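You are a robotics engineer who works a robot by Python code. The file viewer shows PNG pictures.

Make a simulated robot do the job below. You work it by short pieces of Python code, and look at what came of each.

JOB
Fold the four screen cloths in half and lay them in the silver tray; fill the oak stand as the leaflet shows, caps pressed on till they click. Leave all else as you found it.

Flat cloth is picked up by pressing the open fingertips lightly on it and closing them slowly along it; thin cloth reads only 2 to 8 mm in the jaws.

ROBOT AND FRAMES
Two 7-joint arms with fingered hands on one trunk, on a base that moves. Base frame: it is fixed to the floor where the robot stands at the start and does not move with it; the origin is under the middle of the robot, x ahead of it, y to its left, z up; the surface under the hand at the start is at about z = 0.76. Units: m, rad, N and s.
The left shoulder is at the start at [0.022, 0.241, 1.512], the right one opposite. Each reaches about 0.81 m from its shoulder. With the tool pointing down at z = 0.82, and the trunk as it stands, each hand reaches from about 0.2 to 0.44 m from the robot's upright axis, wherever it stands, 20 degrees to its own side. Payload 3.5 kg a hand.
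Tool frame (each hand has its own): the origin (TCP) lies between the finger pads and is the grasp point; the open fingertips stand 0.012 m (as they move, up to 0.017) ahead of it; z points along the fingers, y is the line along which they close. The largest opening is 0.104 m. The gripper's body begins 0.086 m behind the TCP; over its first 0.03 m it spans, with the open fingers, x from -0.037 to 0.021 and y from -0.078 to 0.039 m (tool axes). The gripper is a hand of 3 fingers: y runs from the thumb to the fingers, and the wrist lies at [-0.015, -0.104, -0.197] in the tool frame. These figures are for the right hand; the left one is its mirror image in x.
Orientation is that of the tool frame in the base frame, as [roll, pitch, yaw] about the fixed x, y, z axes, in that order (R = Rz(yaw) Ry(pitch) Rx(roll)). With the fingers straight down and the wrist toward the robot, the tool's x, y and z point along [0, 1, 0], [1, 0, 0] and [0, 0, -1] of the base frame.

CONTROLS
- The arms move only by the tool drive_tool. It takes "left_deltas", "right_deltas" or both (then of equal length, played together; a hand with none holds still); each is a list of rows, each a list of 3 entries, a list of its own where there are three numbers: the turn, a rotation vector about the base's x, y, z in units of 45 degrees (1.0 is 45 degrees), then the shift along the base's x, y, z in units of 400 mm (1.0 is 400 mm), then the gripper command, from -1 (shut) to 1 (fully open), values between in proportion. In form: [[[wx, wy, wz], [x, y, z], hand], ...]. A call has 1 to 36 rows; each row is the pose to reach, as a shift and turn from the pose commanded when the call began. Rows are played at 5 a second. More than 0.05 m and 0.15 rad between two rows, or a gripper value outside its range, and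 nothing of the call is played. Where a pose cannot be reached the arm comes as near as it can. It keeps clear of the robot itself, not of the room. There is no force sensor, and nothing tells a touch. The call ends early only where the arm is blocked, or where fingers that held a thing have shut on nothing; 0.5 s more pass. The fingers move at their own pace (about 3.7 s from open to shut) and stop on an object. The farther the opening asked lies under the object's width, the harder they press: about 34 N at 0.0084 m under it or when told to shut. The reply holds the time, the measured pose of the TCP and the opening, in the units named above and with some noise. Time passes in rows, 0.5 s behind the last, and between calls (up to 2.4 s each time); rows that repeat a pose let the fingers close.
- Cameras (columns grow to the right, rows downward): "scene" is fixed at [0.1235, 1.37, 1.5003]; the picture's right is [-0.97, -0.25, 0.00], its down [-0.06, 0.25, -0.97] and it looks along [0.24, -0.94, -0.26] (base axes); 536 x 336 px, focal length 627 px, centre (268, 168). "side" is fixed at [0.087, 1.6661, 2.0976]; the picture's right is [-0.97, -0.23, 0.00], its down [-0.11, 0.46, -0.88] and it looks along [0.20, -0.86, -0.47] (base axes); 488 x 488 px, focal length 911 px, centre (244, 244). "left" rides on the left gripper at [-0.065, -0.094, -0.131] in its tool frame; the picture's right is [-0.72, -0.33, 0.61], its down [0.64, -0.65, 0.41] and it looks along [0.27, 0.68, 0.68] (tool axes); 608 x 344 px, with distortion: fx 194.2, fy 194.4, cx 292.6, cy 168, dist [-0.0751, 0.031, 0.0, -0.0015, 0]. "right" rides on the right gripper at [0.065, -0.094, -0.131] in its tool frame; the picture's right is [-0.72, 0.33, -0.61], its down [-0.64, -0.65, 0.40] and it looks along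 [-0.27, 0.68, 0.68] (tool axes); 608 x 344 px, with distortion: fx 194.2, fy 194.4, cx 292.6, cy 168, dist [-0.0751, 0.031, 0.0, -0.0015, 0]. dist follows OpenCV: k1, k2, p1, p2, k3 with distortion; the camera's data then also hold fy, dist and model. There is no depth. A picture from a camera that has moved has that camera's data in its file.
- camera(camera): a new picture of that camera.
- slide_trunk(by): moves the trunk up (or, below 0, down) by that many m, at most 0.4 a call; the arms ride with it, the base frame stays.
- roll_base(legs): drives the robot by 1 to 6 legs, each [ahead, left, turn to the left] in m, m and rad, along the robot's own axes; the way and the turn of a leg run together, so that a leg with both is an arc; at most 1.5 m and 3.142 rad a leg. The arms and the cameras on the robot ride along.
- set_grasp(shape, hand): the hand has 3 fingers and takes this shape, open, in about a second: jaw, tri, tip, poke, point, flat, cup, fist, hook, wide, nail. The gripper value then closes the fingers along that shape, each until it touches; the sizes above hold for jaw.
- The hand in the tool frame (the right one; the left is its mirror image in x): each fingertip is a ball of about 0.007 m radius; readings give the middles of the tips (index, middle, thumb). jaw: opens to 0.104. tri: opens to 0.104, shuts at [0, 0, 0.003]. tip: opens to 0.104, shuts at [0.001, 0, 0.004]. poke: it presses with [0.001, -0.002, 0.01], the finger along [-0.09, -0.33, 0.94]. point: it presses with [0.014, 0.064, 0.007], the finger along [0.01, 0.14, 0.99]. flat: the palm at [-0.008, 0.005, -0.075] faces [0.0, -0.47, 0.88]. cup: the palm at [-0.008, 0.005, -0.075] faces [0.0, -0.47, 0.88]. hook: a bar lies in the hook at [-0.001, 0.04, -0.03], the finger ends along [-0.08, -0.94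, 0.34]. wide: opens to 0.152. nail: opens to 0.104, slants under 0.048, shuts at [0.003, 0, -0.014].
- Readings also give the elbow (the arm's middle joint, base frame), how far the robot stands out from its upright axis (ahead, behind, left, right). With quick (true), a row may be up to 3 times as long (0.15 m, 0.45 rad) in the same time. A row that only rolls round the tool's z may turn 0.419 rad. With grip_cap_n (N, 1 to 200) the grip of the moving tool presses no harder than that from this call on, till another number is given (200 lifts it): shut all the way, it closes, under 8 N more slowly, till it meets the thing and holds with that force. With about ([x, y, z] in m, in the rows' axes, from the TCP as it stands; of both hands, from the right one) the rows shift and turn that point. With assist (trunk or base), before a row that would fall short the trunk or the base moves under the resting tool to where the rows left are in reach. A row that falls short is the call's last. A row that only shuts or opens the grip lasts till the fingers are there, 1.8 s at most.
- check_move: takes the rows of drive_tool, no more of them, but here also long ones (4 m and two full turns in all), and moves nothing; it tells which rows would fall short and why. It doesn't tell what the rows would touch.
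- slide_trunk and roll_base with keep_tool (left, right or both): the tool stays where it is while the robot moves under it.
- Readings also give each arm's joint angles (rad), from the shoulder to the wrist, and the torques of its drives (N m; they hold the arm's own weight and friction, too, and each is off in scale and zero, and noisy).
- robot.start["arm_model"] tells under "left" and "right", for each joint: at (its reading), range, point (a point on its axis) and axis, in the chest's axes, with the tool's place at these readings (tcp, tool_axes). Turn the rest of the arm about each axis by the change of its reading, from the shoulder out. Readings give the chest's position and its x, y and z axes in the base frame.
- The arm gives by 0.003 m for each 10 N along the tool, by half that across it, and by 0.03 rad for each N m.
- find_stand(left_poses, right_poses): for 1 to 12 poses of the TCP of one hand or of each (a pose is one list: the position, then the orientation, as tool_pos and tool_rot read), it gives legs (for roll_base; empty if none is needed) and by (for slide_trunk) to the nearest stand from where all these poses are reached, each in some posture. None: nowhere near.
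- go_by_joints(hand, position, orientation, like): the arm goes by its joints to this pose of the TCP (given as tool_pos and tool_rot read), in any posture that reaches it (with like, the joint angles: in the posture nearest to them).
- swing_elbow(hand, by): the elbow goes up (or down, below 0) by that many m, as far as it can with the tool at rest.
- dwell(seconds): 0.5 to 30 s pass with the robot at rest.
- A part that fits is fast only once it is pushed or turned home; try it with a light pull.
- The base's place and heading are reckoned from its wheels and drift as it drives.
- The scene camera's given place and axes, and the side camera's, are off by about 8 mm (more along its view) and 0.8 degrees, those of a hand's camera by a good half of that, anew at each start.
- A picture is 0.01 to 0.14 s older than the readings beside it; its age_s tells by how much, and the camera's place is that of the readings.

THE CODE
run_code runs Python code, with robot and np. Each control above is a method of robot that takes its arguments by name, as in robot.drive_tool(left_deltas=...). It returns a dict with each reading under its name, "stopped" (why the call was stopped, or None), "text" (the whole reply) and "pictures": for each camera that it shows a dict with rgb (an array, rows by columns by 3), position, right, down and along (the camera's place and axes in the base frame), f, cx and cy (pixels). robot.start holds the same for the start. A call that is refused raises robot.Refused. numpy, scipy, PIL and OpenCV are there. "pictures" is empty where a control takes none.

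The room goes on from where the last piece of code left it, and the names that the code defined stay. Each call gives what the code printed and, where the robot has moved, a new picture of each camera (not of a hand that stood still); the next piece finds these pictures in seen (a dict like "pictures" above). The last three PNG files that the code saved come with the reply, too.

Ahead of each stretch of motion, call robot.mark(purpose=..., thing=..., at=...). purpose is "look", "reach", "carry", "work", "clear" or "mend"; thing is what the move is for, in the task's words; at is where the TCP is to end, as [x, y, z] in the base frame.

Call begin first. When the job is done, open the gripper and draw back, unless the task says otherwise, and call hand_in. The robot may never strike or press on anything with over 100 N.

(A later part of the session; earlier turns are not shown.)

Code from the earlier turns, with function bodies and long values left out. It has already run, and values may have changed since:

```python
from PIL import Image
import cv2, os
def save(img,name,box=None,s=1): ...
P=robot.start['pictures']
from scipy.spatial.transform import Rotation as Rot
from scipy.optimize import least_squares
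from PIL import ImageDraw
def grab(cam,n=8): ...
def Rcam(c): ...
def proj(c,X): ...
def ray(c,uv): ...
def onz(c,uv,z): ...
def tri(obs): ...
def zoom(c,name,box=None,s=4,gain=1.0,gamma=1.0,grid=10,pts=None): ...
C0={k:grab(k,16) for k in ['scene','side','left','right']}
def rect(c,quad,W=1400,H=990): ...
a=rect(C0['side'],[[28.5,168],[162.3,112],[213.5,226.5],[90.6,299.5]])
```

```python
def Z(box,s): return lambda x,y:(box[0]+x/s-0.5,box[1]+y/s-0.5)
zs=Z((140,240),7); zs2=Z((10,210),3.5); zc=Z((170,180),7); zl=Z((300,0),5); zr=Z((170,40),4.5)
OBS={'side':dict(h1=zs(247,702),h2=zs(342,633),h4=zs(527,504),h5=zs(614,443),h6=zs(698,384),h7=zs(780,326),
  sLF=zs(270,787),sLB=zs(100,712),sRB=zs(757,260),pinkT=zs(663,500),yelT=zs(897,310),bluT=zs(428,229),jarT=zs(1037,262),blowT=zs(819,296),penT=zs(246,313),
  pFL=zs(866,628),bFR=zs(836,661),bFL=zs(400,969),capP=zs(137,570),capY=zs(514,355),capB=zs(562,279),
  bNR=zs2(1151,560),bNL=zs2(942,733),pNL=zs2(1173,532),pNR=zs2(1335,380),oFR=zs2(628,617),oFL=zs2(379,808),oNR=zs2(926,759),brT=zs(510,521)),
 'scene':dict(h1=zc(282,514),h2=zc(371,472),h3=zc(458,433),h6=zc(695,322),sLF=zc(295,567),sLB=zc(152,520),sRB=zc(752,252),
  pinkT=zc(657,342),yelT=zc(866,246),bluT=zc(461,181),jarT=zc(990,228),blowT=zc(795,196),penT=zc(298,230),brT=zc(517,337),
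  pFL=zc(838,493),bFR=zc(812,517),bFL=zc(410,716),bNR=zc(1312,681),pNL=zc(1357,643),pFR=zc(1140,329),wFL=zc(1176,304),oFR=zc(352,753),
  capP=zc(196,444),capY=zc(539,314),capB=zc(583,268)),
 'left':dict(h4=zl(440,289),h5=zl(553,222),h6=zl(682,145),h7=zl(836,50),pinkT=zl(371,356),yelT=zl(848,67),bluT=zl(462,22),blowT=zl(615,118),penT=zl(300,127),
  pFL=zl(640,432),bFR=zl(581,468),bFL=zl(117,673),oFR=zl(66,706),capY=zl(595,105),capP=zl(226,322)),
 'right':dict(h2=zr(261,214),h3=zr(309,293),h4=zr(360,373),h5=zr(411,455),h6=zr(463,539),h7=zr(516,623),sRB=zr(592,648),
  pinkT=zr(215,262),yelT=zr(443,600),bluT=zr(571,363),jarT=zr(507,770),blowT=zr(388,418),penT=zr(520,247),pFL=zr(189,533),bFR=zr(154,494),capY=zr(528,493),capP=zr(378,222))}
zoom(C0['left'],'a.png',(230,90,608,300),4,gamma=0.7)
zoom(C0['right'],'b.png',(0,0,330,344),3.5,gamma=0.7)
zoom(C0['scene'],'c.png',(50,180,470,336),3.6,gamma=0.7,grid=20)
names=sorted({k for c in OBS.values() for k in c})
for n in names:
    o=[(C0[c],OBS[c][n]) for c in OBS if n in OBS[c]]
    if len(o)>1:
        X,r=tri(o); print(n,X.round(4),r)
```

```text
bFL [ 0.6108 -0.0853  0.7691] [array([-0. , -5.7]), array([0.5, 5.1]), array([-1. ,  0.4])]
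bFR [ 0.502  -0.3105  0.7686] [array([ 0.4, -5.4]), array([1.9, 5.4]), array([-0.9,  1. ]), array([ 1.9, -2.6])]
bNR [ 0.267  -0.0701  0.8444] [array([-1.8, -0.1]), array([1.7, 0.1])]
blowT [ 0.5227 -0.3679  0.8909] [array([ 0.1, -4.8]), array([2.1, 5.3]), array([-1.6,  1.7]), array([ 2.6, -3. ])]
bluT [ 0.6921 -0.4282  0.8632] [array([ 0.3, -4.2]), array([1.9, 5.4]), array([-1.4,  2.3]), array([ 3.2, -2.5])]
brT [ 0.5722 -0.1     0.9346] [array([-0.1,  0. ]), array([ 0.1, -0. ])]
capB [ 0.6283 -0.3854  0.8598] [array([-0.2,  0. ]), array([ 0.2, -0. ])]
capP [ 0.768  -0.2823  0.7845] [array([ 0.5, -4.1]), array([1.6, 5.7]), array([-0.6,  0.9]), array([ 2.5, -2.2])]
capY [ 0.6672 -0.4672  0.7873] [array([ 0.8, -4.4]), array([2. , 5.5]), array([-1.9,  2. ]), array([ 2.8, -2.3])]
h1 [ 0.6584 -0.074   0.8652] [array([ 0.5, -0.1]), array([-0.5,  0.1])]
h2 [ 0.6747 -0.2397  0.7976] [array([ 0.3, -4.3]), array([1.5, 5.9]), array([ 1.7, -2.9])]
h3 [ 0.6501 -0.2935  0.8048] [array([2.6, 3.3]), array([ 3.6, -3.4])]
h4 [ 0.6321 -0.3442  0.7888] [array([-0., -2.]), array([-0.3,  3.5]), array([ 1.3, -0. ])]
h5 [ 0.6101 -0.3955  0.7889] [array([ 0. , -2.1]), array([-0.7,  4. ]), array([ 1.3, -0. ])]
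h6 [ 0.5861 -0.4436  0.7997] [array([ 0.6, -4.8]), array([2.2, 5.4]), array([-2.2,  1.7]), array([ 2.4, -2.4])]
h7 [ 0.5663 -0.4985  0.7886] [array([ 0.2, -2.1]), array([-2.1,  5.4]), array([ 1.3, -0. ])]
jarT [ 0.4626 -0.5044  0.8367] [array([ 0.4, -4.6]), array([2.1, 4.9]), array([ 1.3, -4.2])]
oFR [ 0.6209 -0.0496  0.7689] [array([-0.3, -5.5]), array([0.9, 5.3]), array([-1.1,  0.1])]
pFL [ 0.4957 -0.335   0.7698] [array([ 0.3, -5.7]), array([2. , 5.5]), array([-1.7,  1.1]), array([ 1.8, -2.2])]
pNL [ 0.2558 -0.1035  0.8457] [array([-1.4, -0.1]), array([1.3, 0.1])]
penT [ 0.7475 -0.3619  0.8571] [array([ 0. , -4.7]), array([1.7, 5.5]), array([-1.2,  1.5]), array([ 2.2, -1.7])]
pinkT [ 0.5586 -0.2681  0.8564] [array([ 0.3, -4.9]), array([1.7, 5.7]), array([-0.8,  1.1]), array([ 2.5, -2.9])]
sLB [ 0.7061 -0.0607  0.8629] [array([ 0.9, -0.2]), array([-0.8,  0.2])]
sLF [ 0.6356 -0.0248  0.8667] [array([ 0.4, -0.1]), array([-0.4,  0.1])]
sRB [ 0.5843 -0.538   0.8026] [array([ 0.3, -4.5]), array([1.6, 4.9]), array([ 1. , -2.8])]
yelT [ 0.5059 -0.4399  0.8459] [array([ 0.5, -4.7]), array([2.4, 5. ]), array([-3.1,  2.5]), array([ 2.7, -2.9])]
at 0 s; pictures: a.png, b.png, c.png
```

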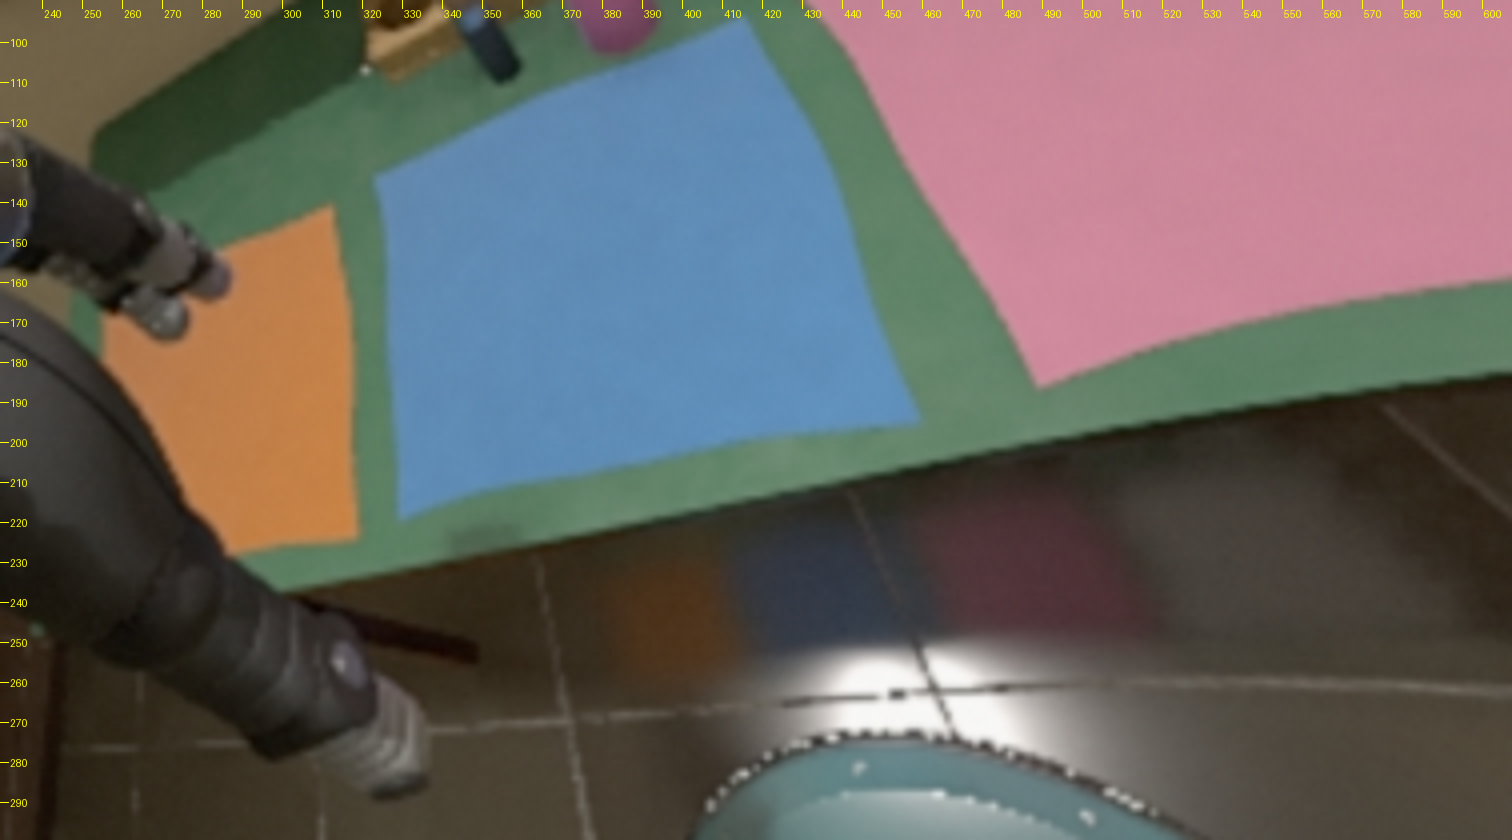

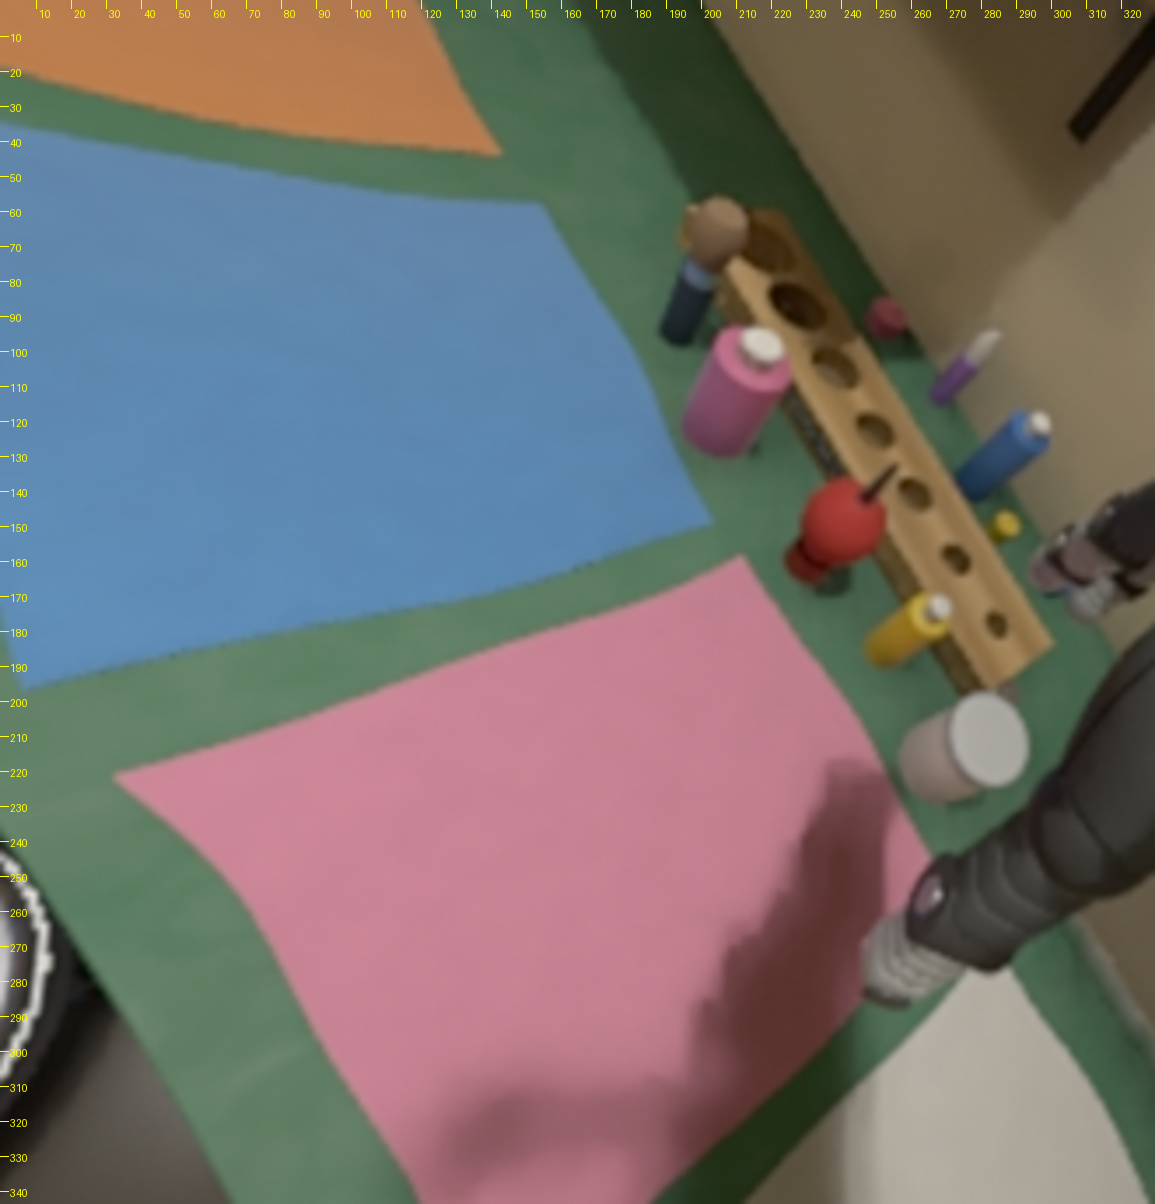

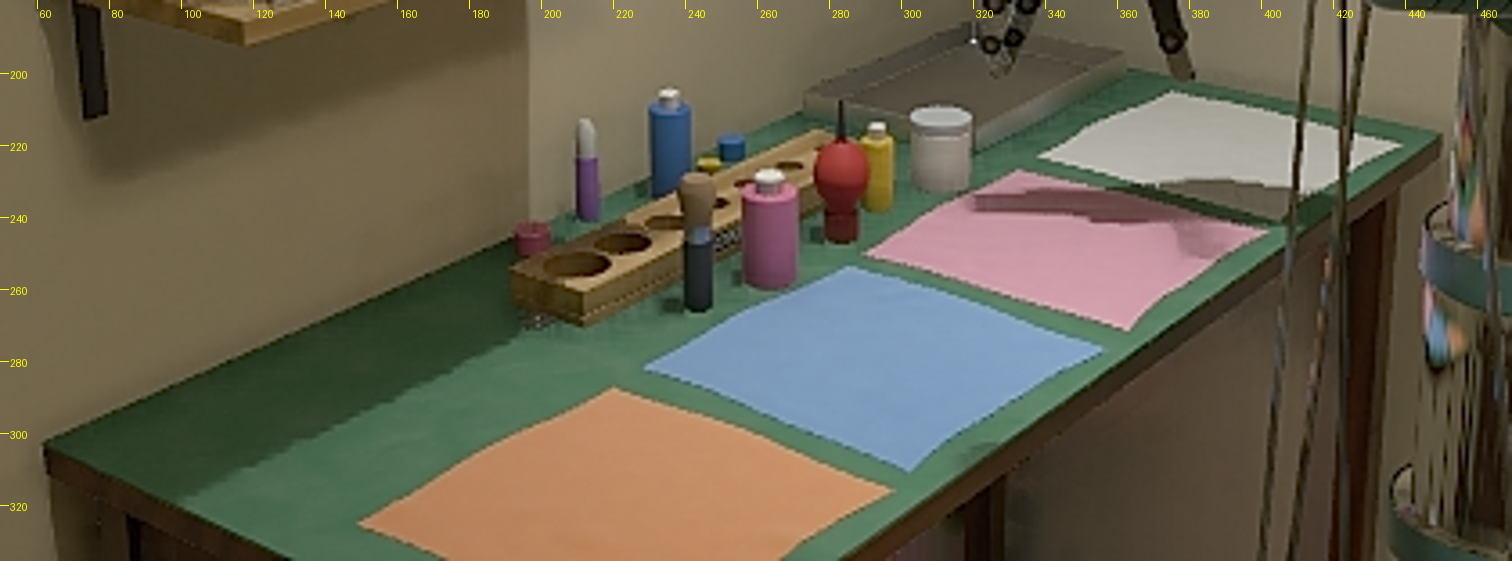

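```python
zl2=Z((230,90),4); zr2=Z((0,0),3.5); zc2=Z((50,180),3.6)
OBS['left'].update(bNL=zl2(399,520),bNR=zl2(922,424),pNL=zl2(1037,388),oNR=zl2(358,539),oFR=zl2(332,204),bFL=zl2(374,177))
OBS['right'].update(oFR=zr2(504,155),bFL=zr2(542,203),bNR=zr2(22,690),pNL=zr2(112,776))
OBS['scene'].update(bNL=zc2(909,472),oNR=zc2(894,491),oFL=zc2(357,524),pNR=zc2(1269,231),wFR=zc2(1171,91),wNR=zc2(1404,145),tBL=zc2(44,443),tNR=zc2(1441,134))
OBS['side'].update(tBL=zs2(38,701))
def adj(c,p):
    # p: 3 rot (camera axes), 3 shift (camera axes)
    R=Rcam(c); R2=Rot.from_rotvec(p[:3]).as_matrix()@R
    q=dict(c); q['right'],q['down'],q['along']=R2; q['position']=np.array(c['position'])+R.T@p[3:]
    return q
cams=['scene','side','left','right']
plane=lambda n: n[0] in 'obpwt' and len(n)==3 and n[1:].isupper()
names=sorted({k for c in OBS.values() for k in c})
names2=[n for n in names if sum(n in OBS[c] for c in OBS)>1]
X0=np.array([tri([(C0[c],OBS[c][n]) for c in OBS if n in OBS[c]])[0] for n in names2])
def res(x):
    r=[]; cp=x[:24].reshape(4,6); X=x[26:].reshape(-1,3); zt,zh=x[24:26]
    for i,c in enumerate(cams):
        cc=adj(C0[c],cp[i]); idx=[j for j,n in enumerate(names2) if n in OBS[c]]
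        r+=list(((proj(cc,X[idx])-np.array([OBS[c][names2[j]] for j in idx]))/0.5).ravel())
        k=1 if i<2 else 0.55
        r+=list(cp[i,:3]/(np.radians(0.55)*k))+list(cp[i,3:]/(0.006*k))
    for j,n in enumerate(names2):
        if plane(n): r.append((X[j,2]-zt)/0.001)
        if n[0] in 'hs' : r.append((X[j,2]-zh)/0.0005)
    r.append((zt-0.76)/0.005)
    return np.array(r)
sol=least_squares(res,np.r_[np.zeros(24),0.76,0.79,X0.ravel()],loss='soft_l1')
CP={c:sol.x[6*i:6*i+6] for i,c in enumerate(cams)}
for c in cams: print(c,np.degrees(CP[c][:3]).round(2),(CP[c][3:]*1000).round(1))
print(sol.x[24:26],np.sqrt(np.mean(sol.fun**2)))
PT={n:sol.x[26+3*j:29+3*j] for j,n in enumerate(names2)}
CA={c:adj(C0[c],CP[c]) for c in cams}
for n in names2: print(n,PT[n].round(4),[ (c,(proj(CA[c],PT[n])[0]-OBS[c][n]).round(1).tolist()) for c in cams if n in OBS[c]])
zt=sol.x[24]
for n in ['pFR','wFL','wFR','wNR','tNR']: PT[n]=onz(CA['scene'],OBS['scene'][n],zt); print(n,PT[n].round(4))
```

```text
scene [ 0.53 -0.17 -0.23] [ 0.8  3.1 -8.7]
side [-0.15 -0.06  0.13] [-2.3 -2.   4.5]
left [0.24 0.1  0.03] [2.8 1.7 4.3]
right [-0.09 -0.17  0.01] [ 3.5 -0.7 -3.2]
[0.76200411 0.79263638] 0.37321825339037557
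bFL [ 0.6103 -0.0869  0.7618] [('scene', [-0.5, -0.2]), ('side', [0.0, -0.2]), ('left', [0.3, 0.1]), ('right', [-0.3, 0.0])]
bFR [ 0.5027 -0.3114  0.7618] [('scene', [-0.1, -0.1]), ('side', [-0.1, -0.1]), ('left', [0.3, 0.1]), ('right', [-0.1, -0.2])]
bNL [0.384  0.0235 0.7621] [('scene', [0.3, 0.1]), ('side', [-0.1, 0.1]), ('left', [-0.1, -0.2])]
bNR [ 0.2765 -0.2004  0.7619] [('scene', [0.4, -0.0]), ('side', [-0.0, -0.0]), ('left', [-0.0, -0.0]), ('right', [0.0, -0.1])]
blowT [ 0.5236 -0.3695  0.8849] [('scene', [-0.1, -0.2]), ('side', [-0.3, 0.1]), ('left', [0.2, -0.1]), ('right', [-0.2, 0.0])]
bluT [ 0.6928 -0.4298  0.8579] [('scene', [0.2, -0.1]), ('side', [-0.0, 0.2]), ('left', [0.0, 0.2]), ('right', [0.5, -0.1])]
brT [ 0.6021 -0.2126  0.8702] [('scene', [-0.0, 0.0]), ('side', [0.0, -0.0])]
capB [ 0.665  -0.5308  0.7826] [('scene', [-0.1, 0.0]), ('side', [0.0, -0.0])]
capP [ 0.7682 -0.2823  0.7799] [('scene', [0.1, 0.1]), ('side', [0.1, 0.4]), ('left', [-0.0, -0.3]), ('right', [0.3, -0.2])]
capY [ 0.669  -0.4702  0.7805] [('scene', [0.0, 0.1]), ('side', [0.2, 0.1]), ('left', [-0.1, 0.1]), ('right', [0.6, -0.1])]
h1 [ 0.6964 -0.1902  0.7926] [('scene', [-0.0, 0.1]), ('side', [0.0, -0.1])]
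h2 [ 0.6752 -0.2415  0.7926] [('scene', [0.0, 0.1]), ('side', [0.0, 0.1]), ('right', [0.1, -0.1])]
h3 [ 0.6528 -0.2922  0.7926] [('scene', [0.1, 0.0]), ('right', [0.1, -0.1])]
h4 [ 0.6309 -0.3439  0.7927] [('side', [0.0, 0.1]), ('left', [-0.1, -0.0]), ('right', [0.0, 0.1])]
h5 [ 0.6092 -0.3951  0.7927] [('side', [0.1, 0.0]), ('left', [-0.1, 0.0]), ('right', [0.1, 0.1])]
h6 [ 0.5875 -0.4465  0.7926] [('scene', [0.1, 0.1]), ('side', [0.1, -0.0]), ('left', [-0.1, -0.1]), ('right', [0.1, -0.1])]
h7 [ 0.5657 -0.4977  0.7926] [('side', [0.1, 0.0]), ('left', [-0.0, -0.1]), ('right', [-0.0, -0.1])]
jarT [ 0.4647 -0.5155  0.8251] [('scene', [-0.0, -0.1]), ('side', [0.1, 0.2]), ('right', [0.1, -0.1])]
oFL [0.7177 0.1782 0.762 ] [('scene', [-0.2, 0.0]), ('side', [0.2, -0.0])]
oFR [ 0.6199 -0.0502  0.7621] [('scene', [0.0, -0.1]), ('side', [-0.2, 0.1]), ('left', [0.2, -0.2]), ('right', [-0.2, 0.1])]
oNR [0.3891 0.0517 0.7621] [('scene', [0.1, 0.0]), ('side', [-0.1, -0.0]), ('left', [0.1, 0.0])]
pFL [ 0.4967 -0.3368  0.7622] [('scene', [-0.1, 0.1]), ('side', [-0.2, -0.4]), ('left', [-0.1, 0.2]), ('right', [-0.1, 0.3])]
pNL [ 0.265  -0.238   0.7621] [('scene', [-0.3, 0.1]), ('side', [0.2, -0.1]), ('left', [0.0, 0.1]), ('right', [0.0, -0.0])]
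pNR [ 0.1696 -0.4691  0.7621] [('scene', [0.1, 0.2]), ('side', [-0.1, -0.1])]
penT [ 0.7475 -0.3624  0.8525] [('scene', [0.2, -0.0]), ('side', [-0.2, -0.3]), ('left', [-0.4, -0.1]), ('right', [-0.4, 0.5])]
pinkT [ 0.5588 -0.2682  0.8514] [('scene', [-0.1, 0.0]), ('side', [0.1, -0.0]), ('left', [0.0, -0.0]), ('right', [-0.0, -0.0])]
sLB [ 0.7463 -0.1718  0.7926] [('scene', [-0.2, 0.1]), ('side', [0.1, -0.1])]
sLF [ 0.673  -0.1403  0.7927] [('scene', [0.1, 0.2]), ('side', [-0.1, -0.1])]
sRB [ 0.5871 -0.5476  0.7927] [('scene', [-0.5, -0.3]), ('side', [-0.1, -0.1]), ('right', [-0.5, 0.5])]
tBL [0.9762 0.1279 0.762 ] [('scene', [0.0, -0.0]), ('side', [-0.0, 0.0])]
yelT [ 0.5075 -0.4438  0.838 ] [('scene', [0.1, -0.2]), ('side', [0.0, 0.2]), ('left', [0.1, 0.2]), ('right', [0.3, -0.1])]
pFR [ 0.4011 -0.5674  0.762 ]
wFL [ 0.3895 -0.6052  0.762 ]
wFR [ 0.2847 -0.8273  0.762 ]
wNR [ 0.0565 -0.7192  0.762 ]
tNR [ 0.0218 -0.7594  0.762 ]
at 0 s; pictures: none, as the robot has not moved
```

```python
TH=-np.arctan2(PT['h1'][0]-PT['h7'][0],PT['h1'][1]-PT['h7'][1]); print(np.degrees(TH))
RT=Rot.from_euler('z',TH).as_matrix()
T=lambda X: np.array(X)@RT      # base -> table
B=lambda U: np.array(U)@RT.T    # table -> base
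for n in PT: print(n,T(PT[n]).round(4))
def topview(c,name,z=0.762,u=(0.2,0.95),v=(-0.85,0.6),s=1000,gamma=0.7,step=0.05):
    us=np.arange(u[1],u[0],-1/s); vs=np.arange(v[1],v[0],-1/s)
    UU,VV=np.meshgrid(us,vs,indexing='ij'); X=B(np.stack([UU.ravel(),VV.ravel(),np.full(UU.size,z)],1))
    uv=proj(c,X).astype(np.float32); dep=(X-c['position'])@np.array(c['along']); q=(X-c['position'])@Rcam(c).T
    uv[(dep<0.01)|(np.hypot(q[:,0],q[:,1])>2.2*q[:,2])]=-10
    img=cv2.remap(c['f32'] if 'f32' in c else c['rgb'].astype(np.float32),uv[:,0].reshape(UU.shape),uv[:,1].reshape(UU.shape),cv2.INTER_CUBIC)
    im=Image.fromarray((255*np.clip(img/255,0,1)**gamma).astype(np.uint8)); d=ImageDraw.Draw(im)
    for a in np.arange(np.ceil(u[0]/step)*step,u[1],step):
        y=(u[1]-a)*s; d.line([0,y,10,y],fill=(255,255,0)); d.text((12,y-5),'%.2f'%a,fill=(255,255,0))
        for b in np.arange(np.ceil(v[0]/step)*step,v[1],step):
            x=(v[1]-b)*s; d.ellipse([x-1,y-1,x+1,y+1],fill=(255,255,0))
    for b in np.arange(np.ceil(v[0]/step)*step,v[1],step):
        x=(v[1]-b)*s; d.line([x,0,x,10],fill=(255,255,0)); d.text((x-12,12),'%.2f'%b,fill=(255,255,0))
    if name: im.save(name)
    return im
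topview(CA['scene'],'a.png'); topview(CA['side'],'b.png')
print('tray')
tr={'BL':[(CA['scene'],zc(723,180)),(CA['side'],zs(722,137))],'FL':[(CA['scene'],zc(1052,262)),(CA['side'],zs(1115,255))],'FR':[(CA['scene'],zc(1349,100)),(CA['side'],zs2(1196,104))]}
for k,o in tr.items(): X,r=tri(o); print(k,T(X).round(4),r)
X,r=tri([(CA['scene'],zc2(1110,30)),(CA['right'],zr(948,1085))]); 
for z in (0.785,0.79): print(z,T(onz(CA['right'],zr(948,1085),z)),T(onz(CA['side'],zs2(1012,47),z)))
# shelf
for k,(a,b) in dict(FL_top=((70+333/7,40+1020/7),zs2(256,348)),FR_top=((70+1278/7,40+737/7),zs2(745,58)),BL=((59,170),zs2(8,238)),leafTL=((70+45/7,40+137/7),(28.5,168)),leafTR=((70+930/7,40+55/7),(162.3,112))).items():
    X,r=tri([(CA['scene'],a),(CA['side'],b)]); print(k,T(X).round(3),r)
```

```text
-23.029763813605896
bFL [0.5956 0.1588 0.7618]
bFR [ 0.5844 -0.09    0.7618]
bNL [0.3442 0.1719 0.7621]
bNR [ 0.3328 -0.0763  0.7619]
blowT [ 0.6265 -0.1352  0.8849]
bluT [ 0.8057 -0.1245  0.8579]
brT [0.6372 0.0399 0.8702]
capB [ 0.8196 -0.2283  0.7826]
capP [0.8175 0.0407 0.7799]
capY [ 0.7996 -0.171   0.7805]
h1 [0.7153 0.0974 0.7926]
h2 [0.7158 0.0419 0.7926]
h3 [ 0.7151 -0.0136  0.7926]
h4 [ 0.7152 -0.0697  0.7927]
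h5 [ 0.7152 -0.1253  0.7927]
h6 [ 0.7153 -0.181   0.7926]
h7 [ 0.7153 -0.2368  0.7926]
jarT [ 0.6293 -0.2926  0.8251]
oFL [0.5908 0.4448 0.762 ]
oFR [0.5902 0.1963 0.7621]
oNR [0.3379 0.1998 0.7621]
pFL [ 0.5889 -0.1156  0.7622]
pNL [ 0.337  -0.1153  0.7621]
pNR [ 0.3396 -0.3654  0.7621]
penT [ 0.8297 -0.0411  0.8525]
pinkT [ 0.6192 -0.0282  0.8514]
sLB [0.754  0.1339 0.7926]
sLF [0.6743 0.1341 0.7927]
sRB [ 0.7546 -0.2743  0.7927]
tBL [0.8484 0.4996 0.762 ]
yelT [ 0.6406 -0.2099  0.838 ]
pFR [ 0.5911 -0.3652  0.762 ]
wFL [ 0.5952 -0.4046  0.762 ]
wFR [ 0.5857 -0.65    0.762 ]
wNR [ 0.3333 -0.6398  0.762 ]
tNR [ 0.3172 -0.6904  0.762 ]
tray
BL [ 0.8275 -0.3505  0.7924] [array([-0.,  0.]), array([ 0., -0.])]
FL [ 0.6561 -0.391   0.7742] [array([ 0.3, -0. ]), array([-0.4,  0. ])]
FR [ 0.6301 -0.6412  0.7978] [array([1., 0.]), array([-1.2, -0.1])]
0.785 [ 0.83540498 -0.6622049   0.785     ] [ 0.83234135 -0.6629927   0.785     ]
0.79 [ 0.82906669 -0.65634952  0.79      ] [ 0.8270095  -0.65450453  0.79      ]
FL_top [0.644 0.464 1.096] [array([-0.,  0.]), array([ 0., -0.])]
FR_top [ 0.635 -0.003  1.101] [array([-0.,  0.]), array([ 0.1, -0. ])]
BL [0.863 0.462 1.095] [array([-0.,  0.]), array([ 0., -0.])]
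leafTL [0.801 0.431 1.361] [array([-0.2,  0. ]), array([ 0.2, -0.1])]
leafTR [0.802 0.01  1.36 ] [array([-0.3,  0. ]), array([ 0.3, -0.1])]
at 0 s; pictures: a.png, b.png
```

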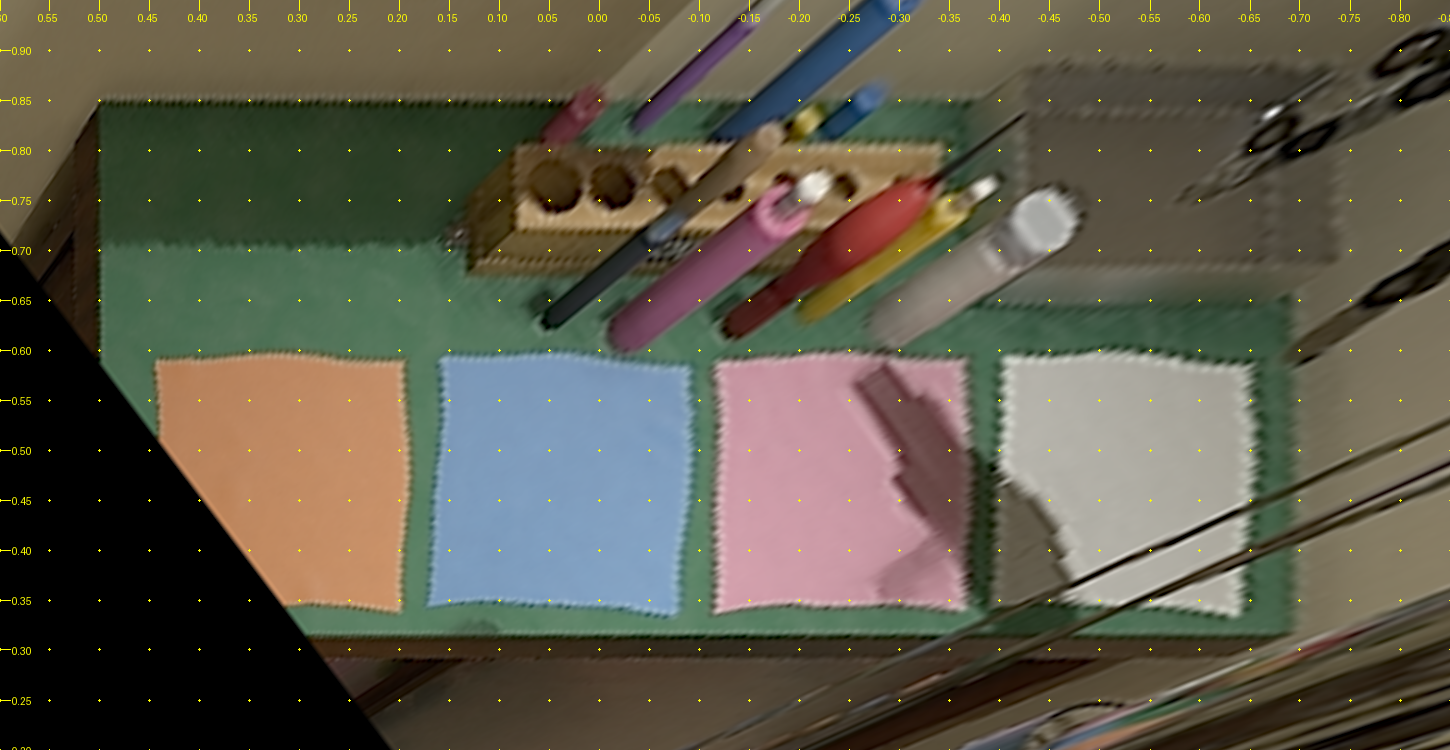

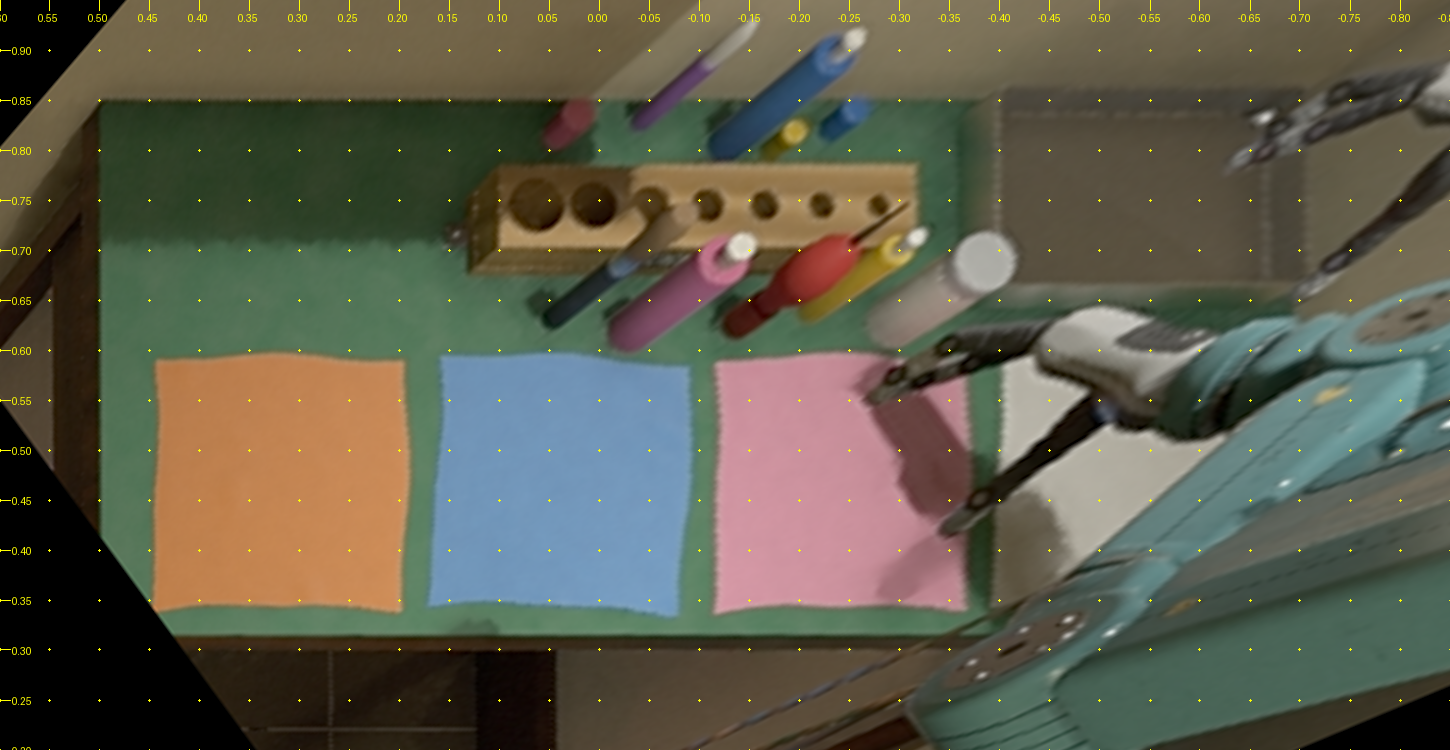

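```python
zoom(C0['scene'],'a.png',(230,0,536,336),3.6,gamma=0.55,grid=20)
zoom(C0['side'],'b.png',(220,0,488,488),2.8,gamma=0.55,grid=20)
zoom(C0['right'],'c.png',None,2.4,gamma=0.6,grid=20)
def onu(c,uv,u):
    d=T(ray(c,uv)); p=T(c['position']); return p+d*(u-p[0])/d[0]
def onv(c,uv,v):
    d=T(ray(c,uv)); p=T(c['position']); return p+d*(v-p[1])/d[1]
print(onu(CA['scene'],(325,100),0.865),onu(CA['side'],(306,100),0.865))
print(onu(CA['scene'],(267,93),0.865),onu(CA['side'],(237,129),0.865))
print(onu(CA['scene'],(76,212),0.86),onu(CA['scene'],(189,177),0.86),onu(CA['right'],(308,39),0.86))
```

```text
[ 0.865      -0.73802732  1.11020348] [ 0.865      -0.73328279  1.17249692]
[ 0.865      -0.36850145  1.1820835 ] [ 0.865      -0.37355713  1.18662358]
[0.86       0.42702292 0.9786194 ] [0.86       0.02411761 0.97664351] [0.86       0.02649683 0.98191703]
at 0 s; pictures: a.png, b.png, c.png
```

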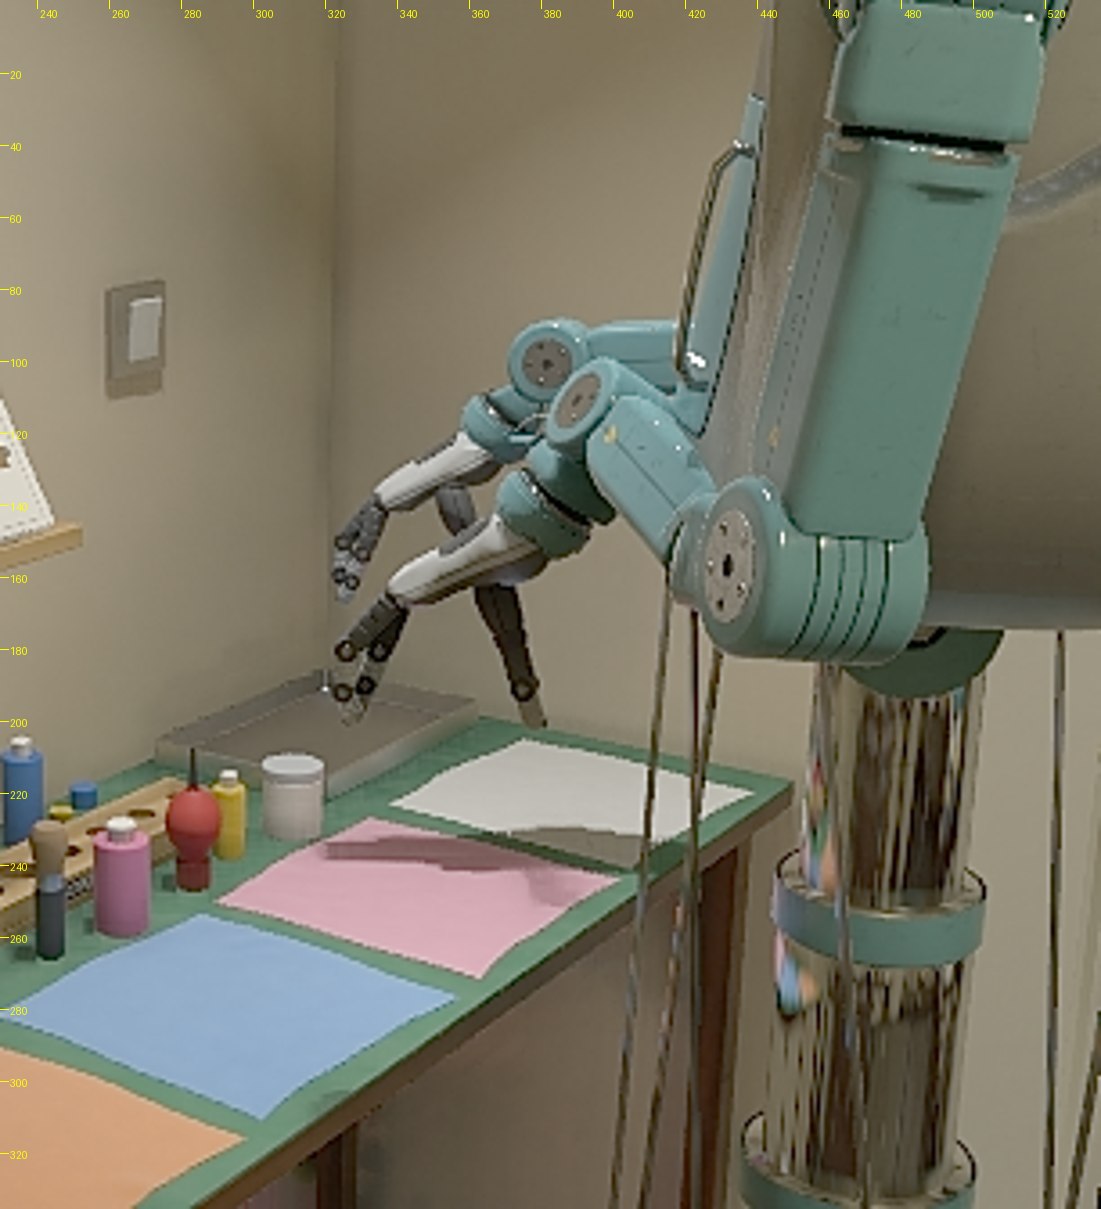

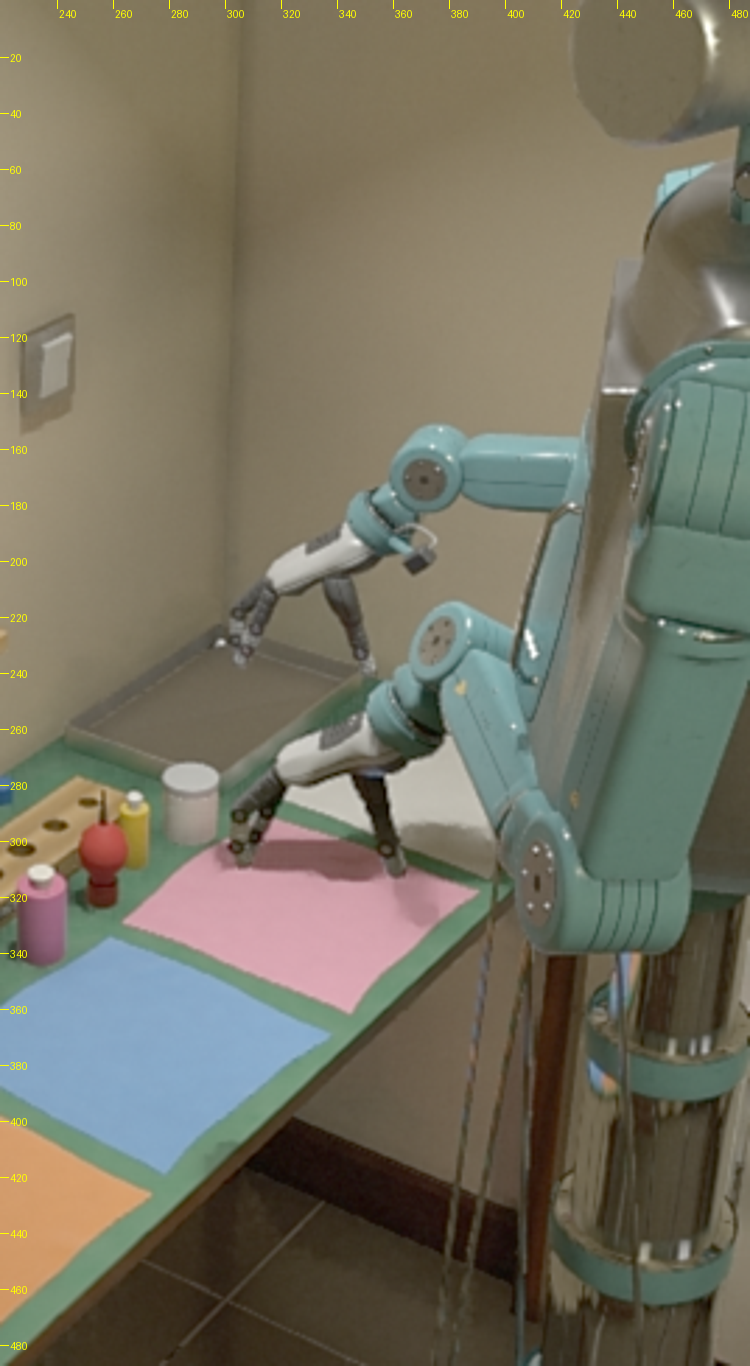

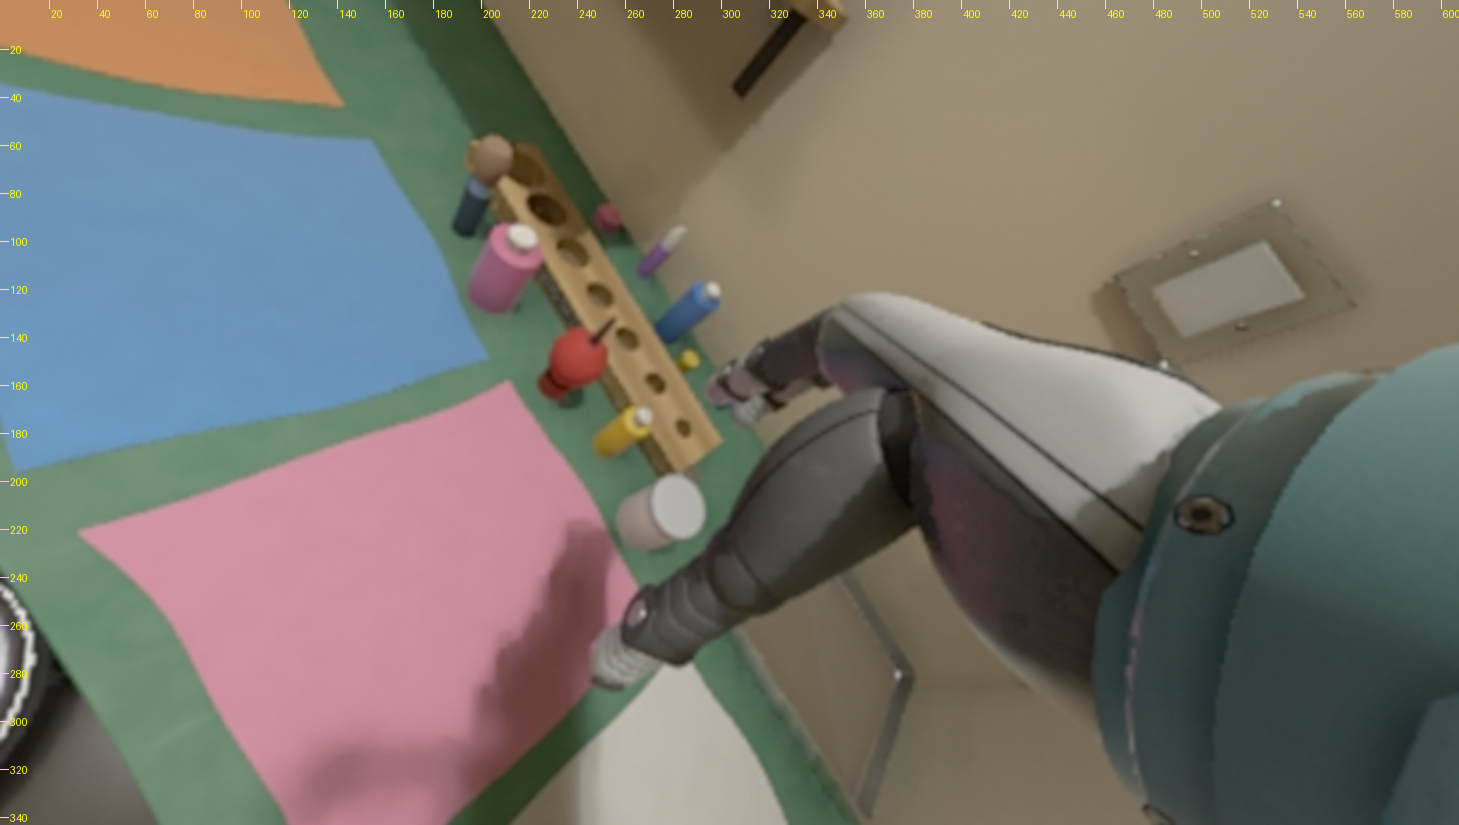

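```python
AM=robot.start['arm_model']
def fk(h,q):
    m=AM[h]; R=np.eye(3); t=np.zeros(3); pts=[]; axs=[]
    for i in range(7):
        p=np.array(m['point'][i]); a=np.array(m['axis'][i]); a=a/np.linalg.norm(a)
        pts.append(R@p+t); axs.append(R@a)
        Ri=Rot.from_rotvec(a*(q[i]-m['at'][i])).as_matrix()
        t=R@(p-Ri@p)+t; R=R@Ri
    return R@np.array(m['tcp'])+t, R@np.array(m['tool_axes']).T, np.array(pts), np.array(axs)
for h in AM:
    p,R,pts,ax=fk(h,np.zeros(7)); print(h,p.round(3),R.round(2),pts.round(3),ax.round(2),sep='\n')
S=robot.start
def rpy(R): return Rot.from_matrix(R).as_euler('xyz')
def Rtool(yaw=0,pitch=0,lean=0):
    # table axes; yaw about the vertical, pitch: fingers forward about tool x, lean: about the closing axis
    R0=np.array([[0,1,0],[1,0,0],[0,0,-1.]]).T
    return Rot.from_euler('z',yaw,degrees=True).as_matrix()@R0@Rot.from_euler('x',-pitch,degrees=True).as_matrix()@Rot.from_euler('y',lean,degrees=True).as_matrix()
print(Rtool(0,20)[:,2],Rtool(0,0,20)[:,2])
def pose(U,R): return list(B(U))+list(rpy(RT@R))
print(robot.find_stand(left_poses=[pose([0.465,0.135,0.77],Rtool()),pose([0.465,0.135,0.93],Rtool())],right_poses=[pose([0.465,-0.055,0.77],Rtool()),pose([0.465,-0.055,0.93],Rtool())]))
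print(robot.find_stand(left_poses=[pose([0.68,-0.415,0.78],Rtool()),pose([0.79,-0.415,0.93],Rtool())],right_poses=[pose([0.68,-0.605,0.78],Rtool()),pose([0.79,-0.605,0.93],Rtool())]))
print(robot.check_move(right_deltas=[[[0,0,0],[0.2,0,-0.5],1]]))
for uv in [(398,330),(410,287),(450,273),(500,283),(560,316),(590,343)]:
    print([onz(CA['left'],uv,z).round(3) for z in (0.15,0.25,0.35)])
print(onu(CA['right'],(395,284),0.865),onu(CA['right'],(420,285),0.865),onu(CA['scene'],(321.5,150),0.865),onu(CA['side'],(300.5,200),0.865))
```

```text
left
[-0.015  0.225 -0.8  ]
[[-0.   0.8 -0.6]
 [ 1.  -0.  -0. ]
 [-0.  -0.6 -0.8]]
[[ 0.02   0.174  0.   ]
 [ 0.02   0.24   0.   ]
 [ 0.02   0.241 -0.09 ]
 [ 0.049  0.241 -0.302]
 [ 0.02   0.241 -0.391]
 [ 0.02   0.241 -0.58 ]
 [ 0.02   0.241 -0.635]]
[[ 0. -1.  0.]
 [ 1.  0.  0.]
 [-0.  0.  1.]
 [ 0. -1.  0.]
 [-0.  0.  1.]
 [ 0. -1.  0.]
 [ 0.  0.  1.]]
right
[-0.015 -0.225 -0.8  ]
[[-0.   0.8 -0.6]
 [ 1.  -0.  -0. ]
 [-0.  -0.6 -0.8]]
[[ 0.02  -0.174  0.   ]
 [ 0.02  -0.241  0.   ]
 [ 0.02  -0.241 -0.091]
 [ 0.049 -0.241 -0.302]
 [ 0.02  -0.241 -0.391]
 [ 0.02  -0.241 -0.58 ]
 [ 0.02  -0.241 -0.635]]
[[ 0. -1.  0.]
 [-1.  0. -0.]
 [-0.  0. -1.]
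 [ 0. -1.  0.]
 [-0. -0. -1.]
 [ 0. -1.  0.]
 [-0. -0. -1.]]
[ 0.34202014  0.         -0.93969262] [ 0.          0.34202014 -0.93969262]
{'stopped': None, 'text': 'legs: []\nby: -0.3', 'legs': [], 'by': -0.3, 'pictures': {}}
{'stopped': None, 'text': 'legs: [[0.075, -0.45, 0.0], [0.0, 0.0, -0.262]]\nby: -0.4', 'legs': [[0.075, -0.45, 0.0], [0.0, 0.0, -0.262]], 'by': -0.4, 'pictures': {}}
{'stopped': None, 'text': 'right hand would fall short: row 1 (row 1: the arm is stretched; short by 0.04 m and 0.0 rad; the last pose is in reach with the trunk moved by -0.1 m; with assist the robot looks for a place from which the rows are in reach)\nright fingertips at the last pose, as now bent (base frame): [[0.486, -0.422, 0.81], [0.487, -0.439, 0.809], [0.369, -0.429, 0.811]]', 'right hand would fall short': 'row 1 (row 1: the arm is stretched; short by 0.04 m and 0.0 rad; the last pose is in reach with the trunk moved by -0.1 m; with assist the robot looks for a place from which the rows are in reach)', 'right fingertips at the last pose, as now bent (base frame)': [[0.486, -0.422, 0.81], [0.487, -0.439, 0.809], [0.369, -0.429, 0.811]], 'pictures': {}}
[array([0.128, 0.196, 0.15 ]), array([0.134, 0.166, 0.25 ]), array([0.14 , 0.135, 0.35 ])]
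[array([0.228, 0.061, 0.15 ]), array([0.224, 0.044, 0.25 ]), array([0.22 , 0.026, 0.35 ])]
[array([ 0.208, -0.097,  0.15 ]), array([ 0.206, -0.099,  0.25 ]), array([ 0.204, -0.1  ,  0.35 ])]
[array([ 0.13 , -0.199,  0.15 ]), array([ 0.135, -0.19 ,  0.25 ]), array([ 0.141, -0.182,  0.35 ])]
[array([ 0.038, -0.242,  0.15 ]), array([ 0.052, -0.229,  0.25 ]), array([ 0.067, -0.216,  0.35 ])]
[array([-0.007, -0.236,  0.15 ]), array([ 0.012, -0.224,  0.25 ]), array([ 0.031, -0.212,  0.35 ])]
[ 0.865      -0.7034969   0.80471961] [ 0.865      -0.70753924  0.87727084] [ 0.865      -0.71995635  0.91403706] [ 0.865      -0.72154364  0.83529871]
at 0 s; pictures: scene, side
```

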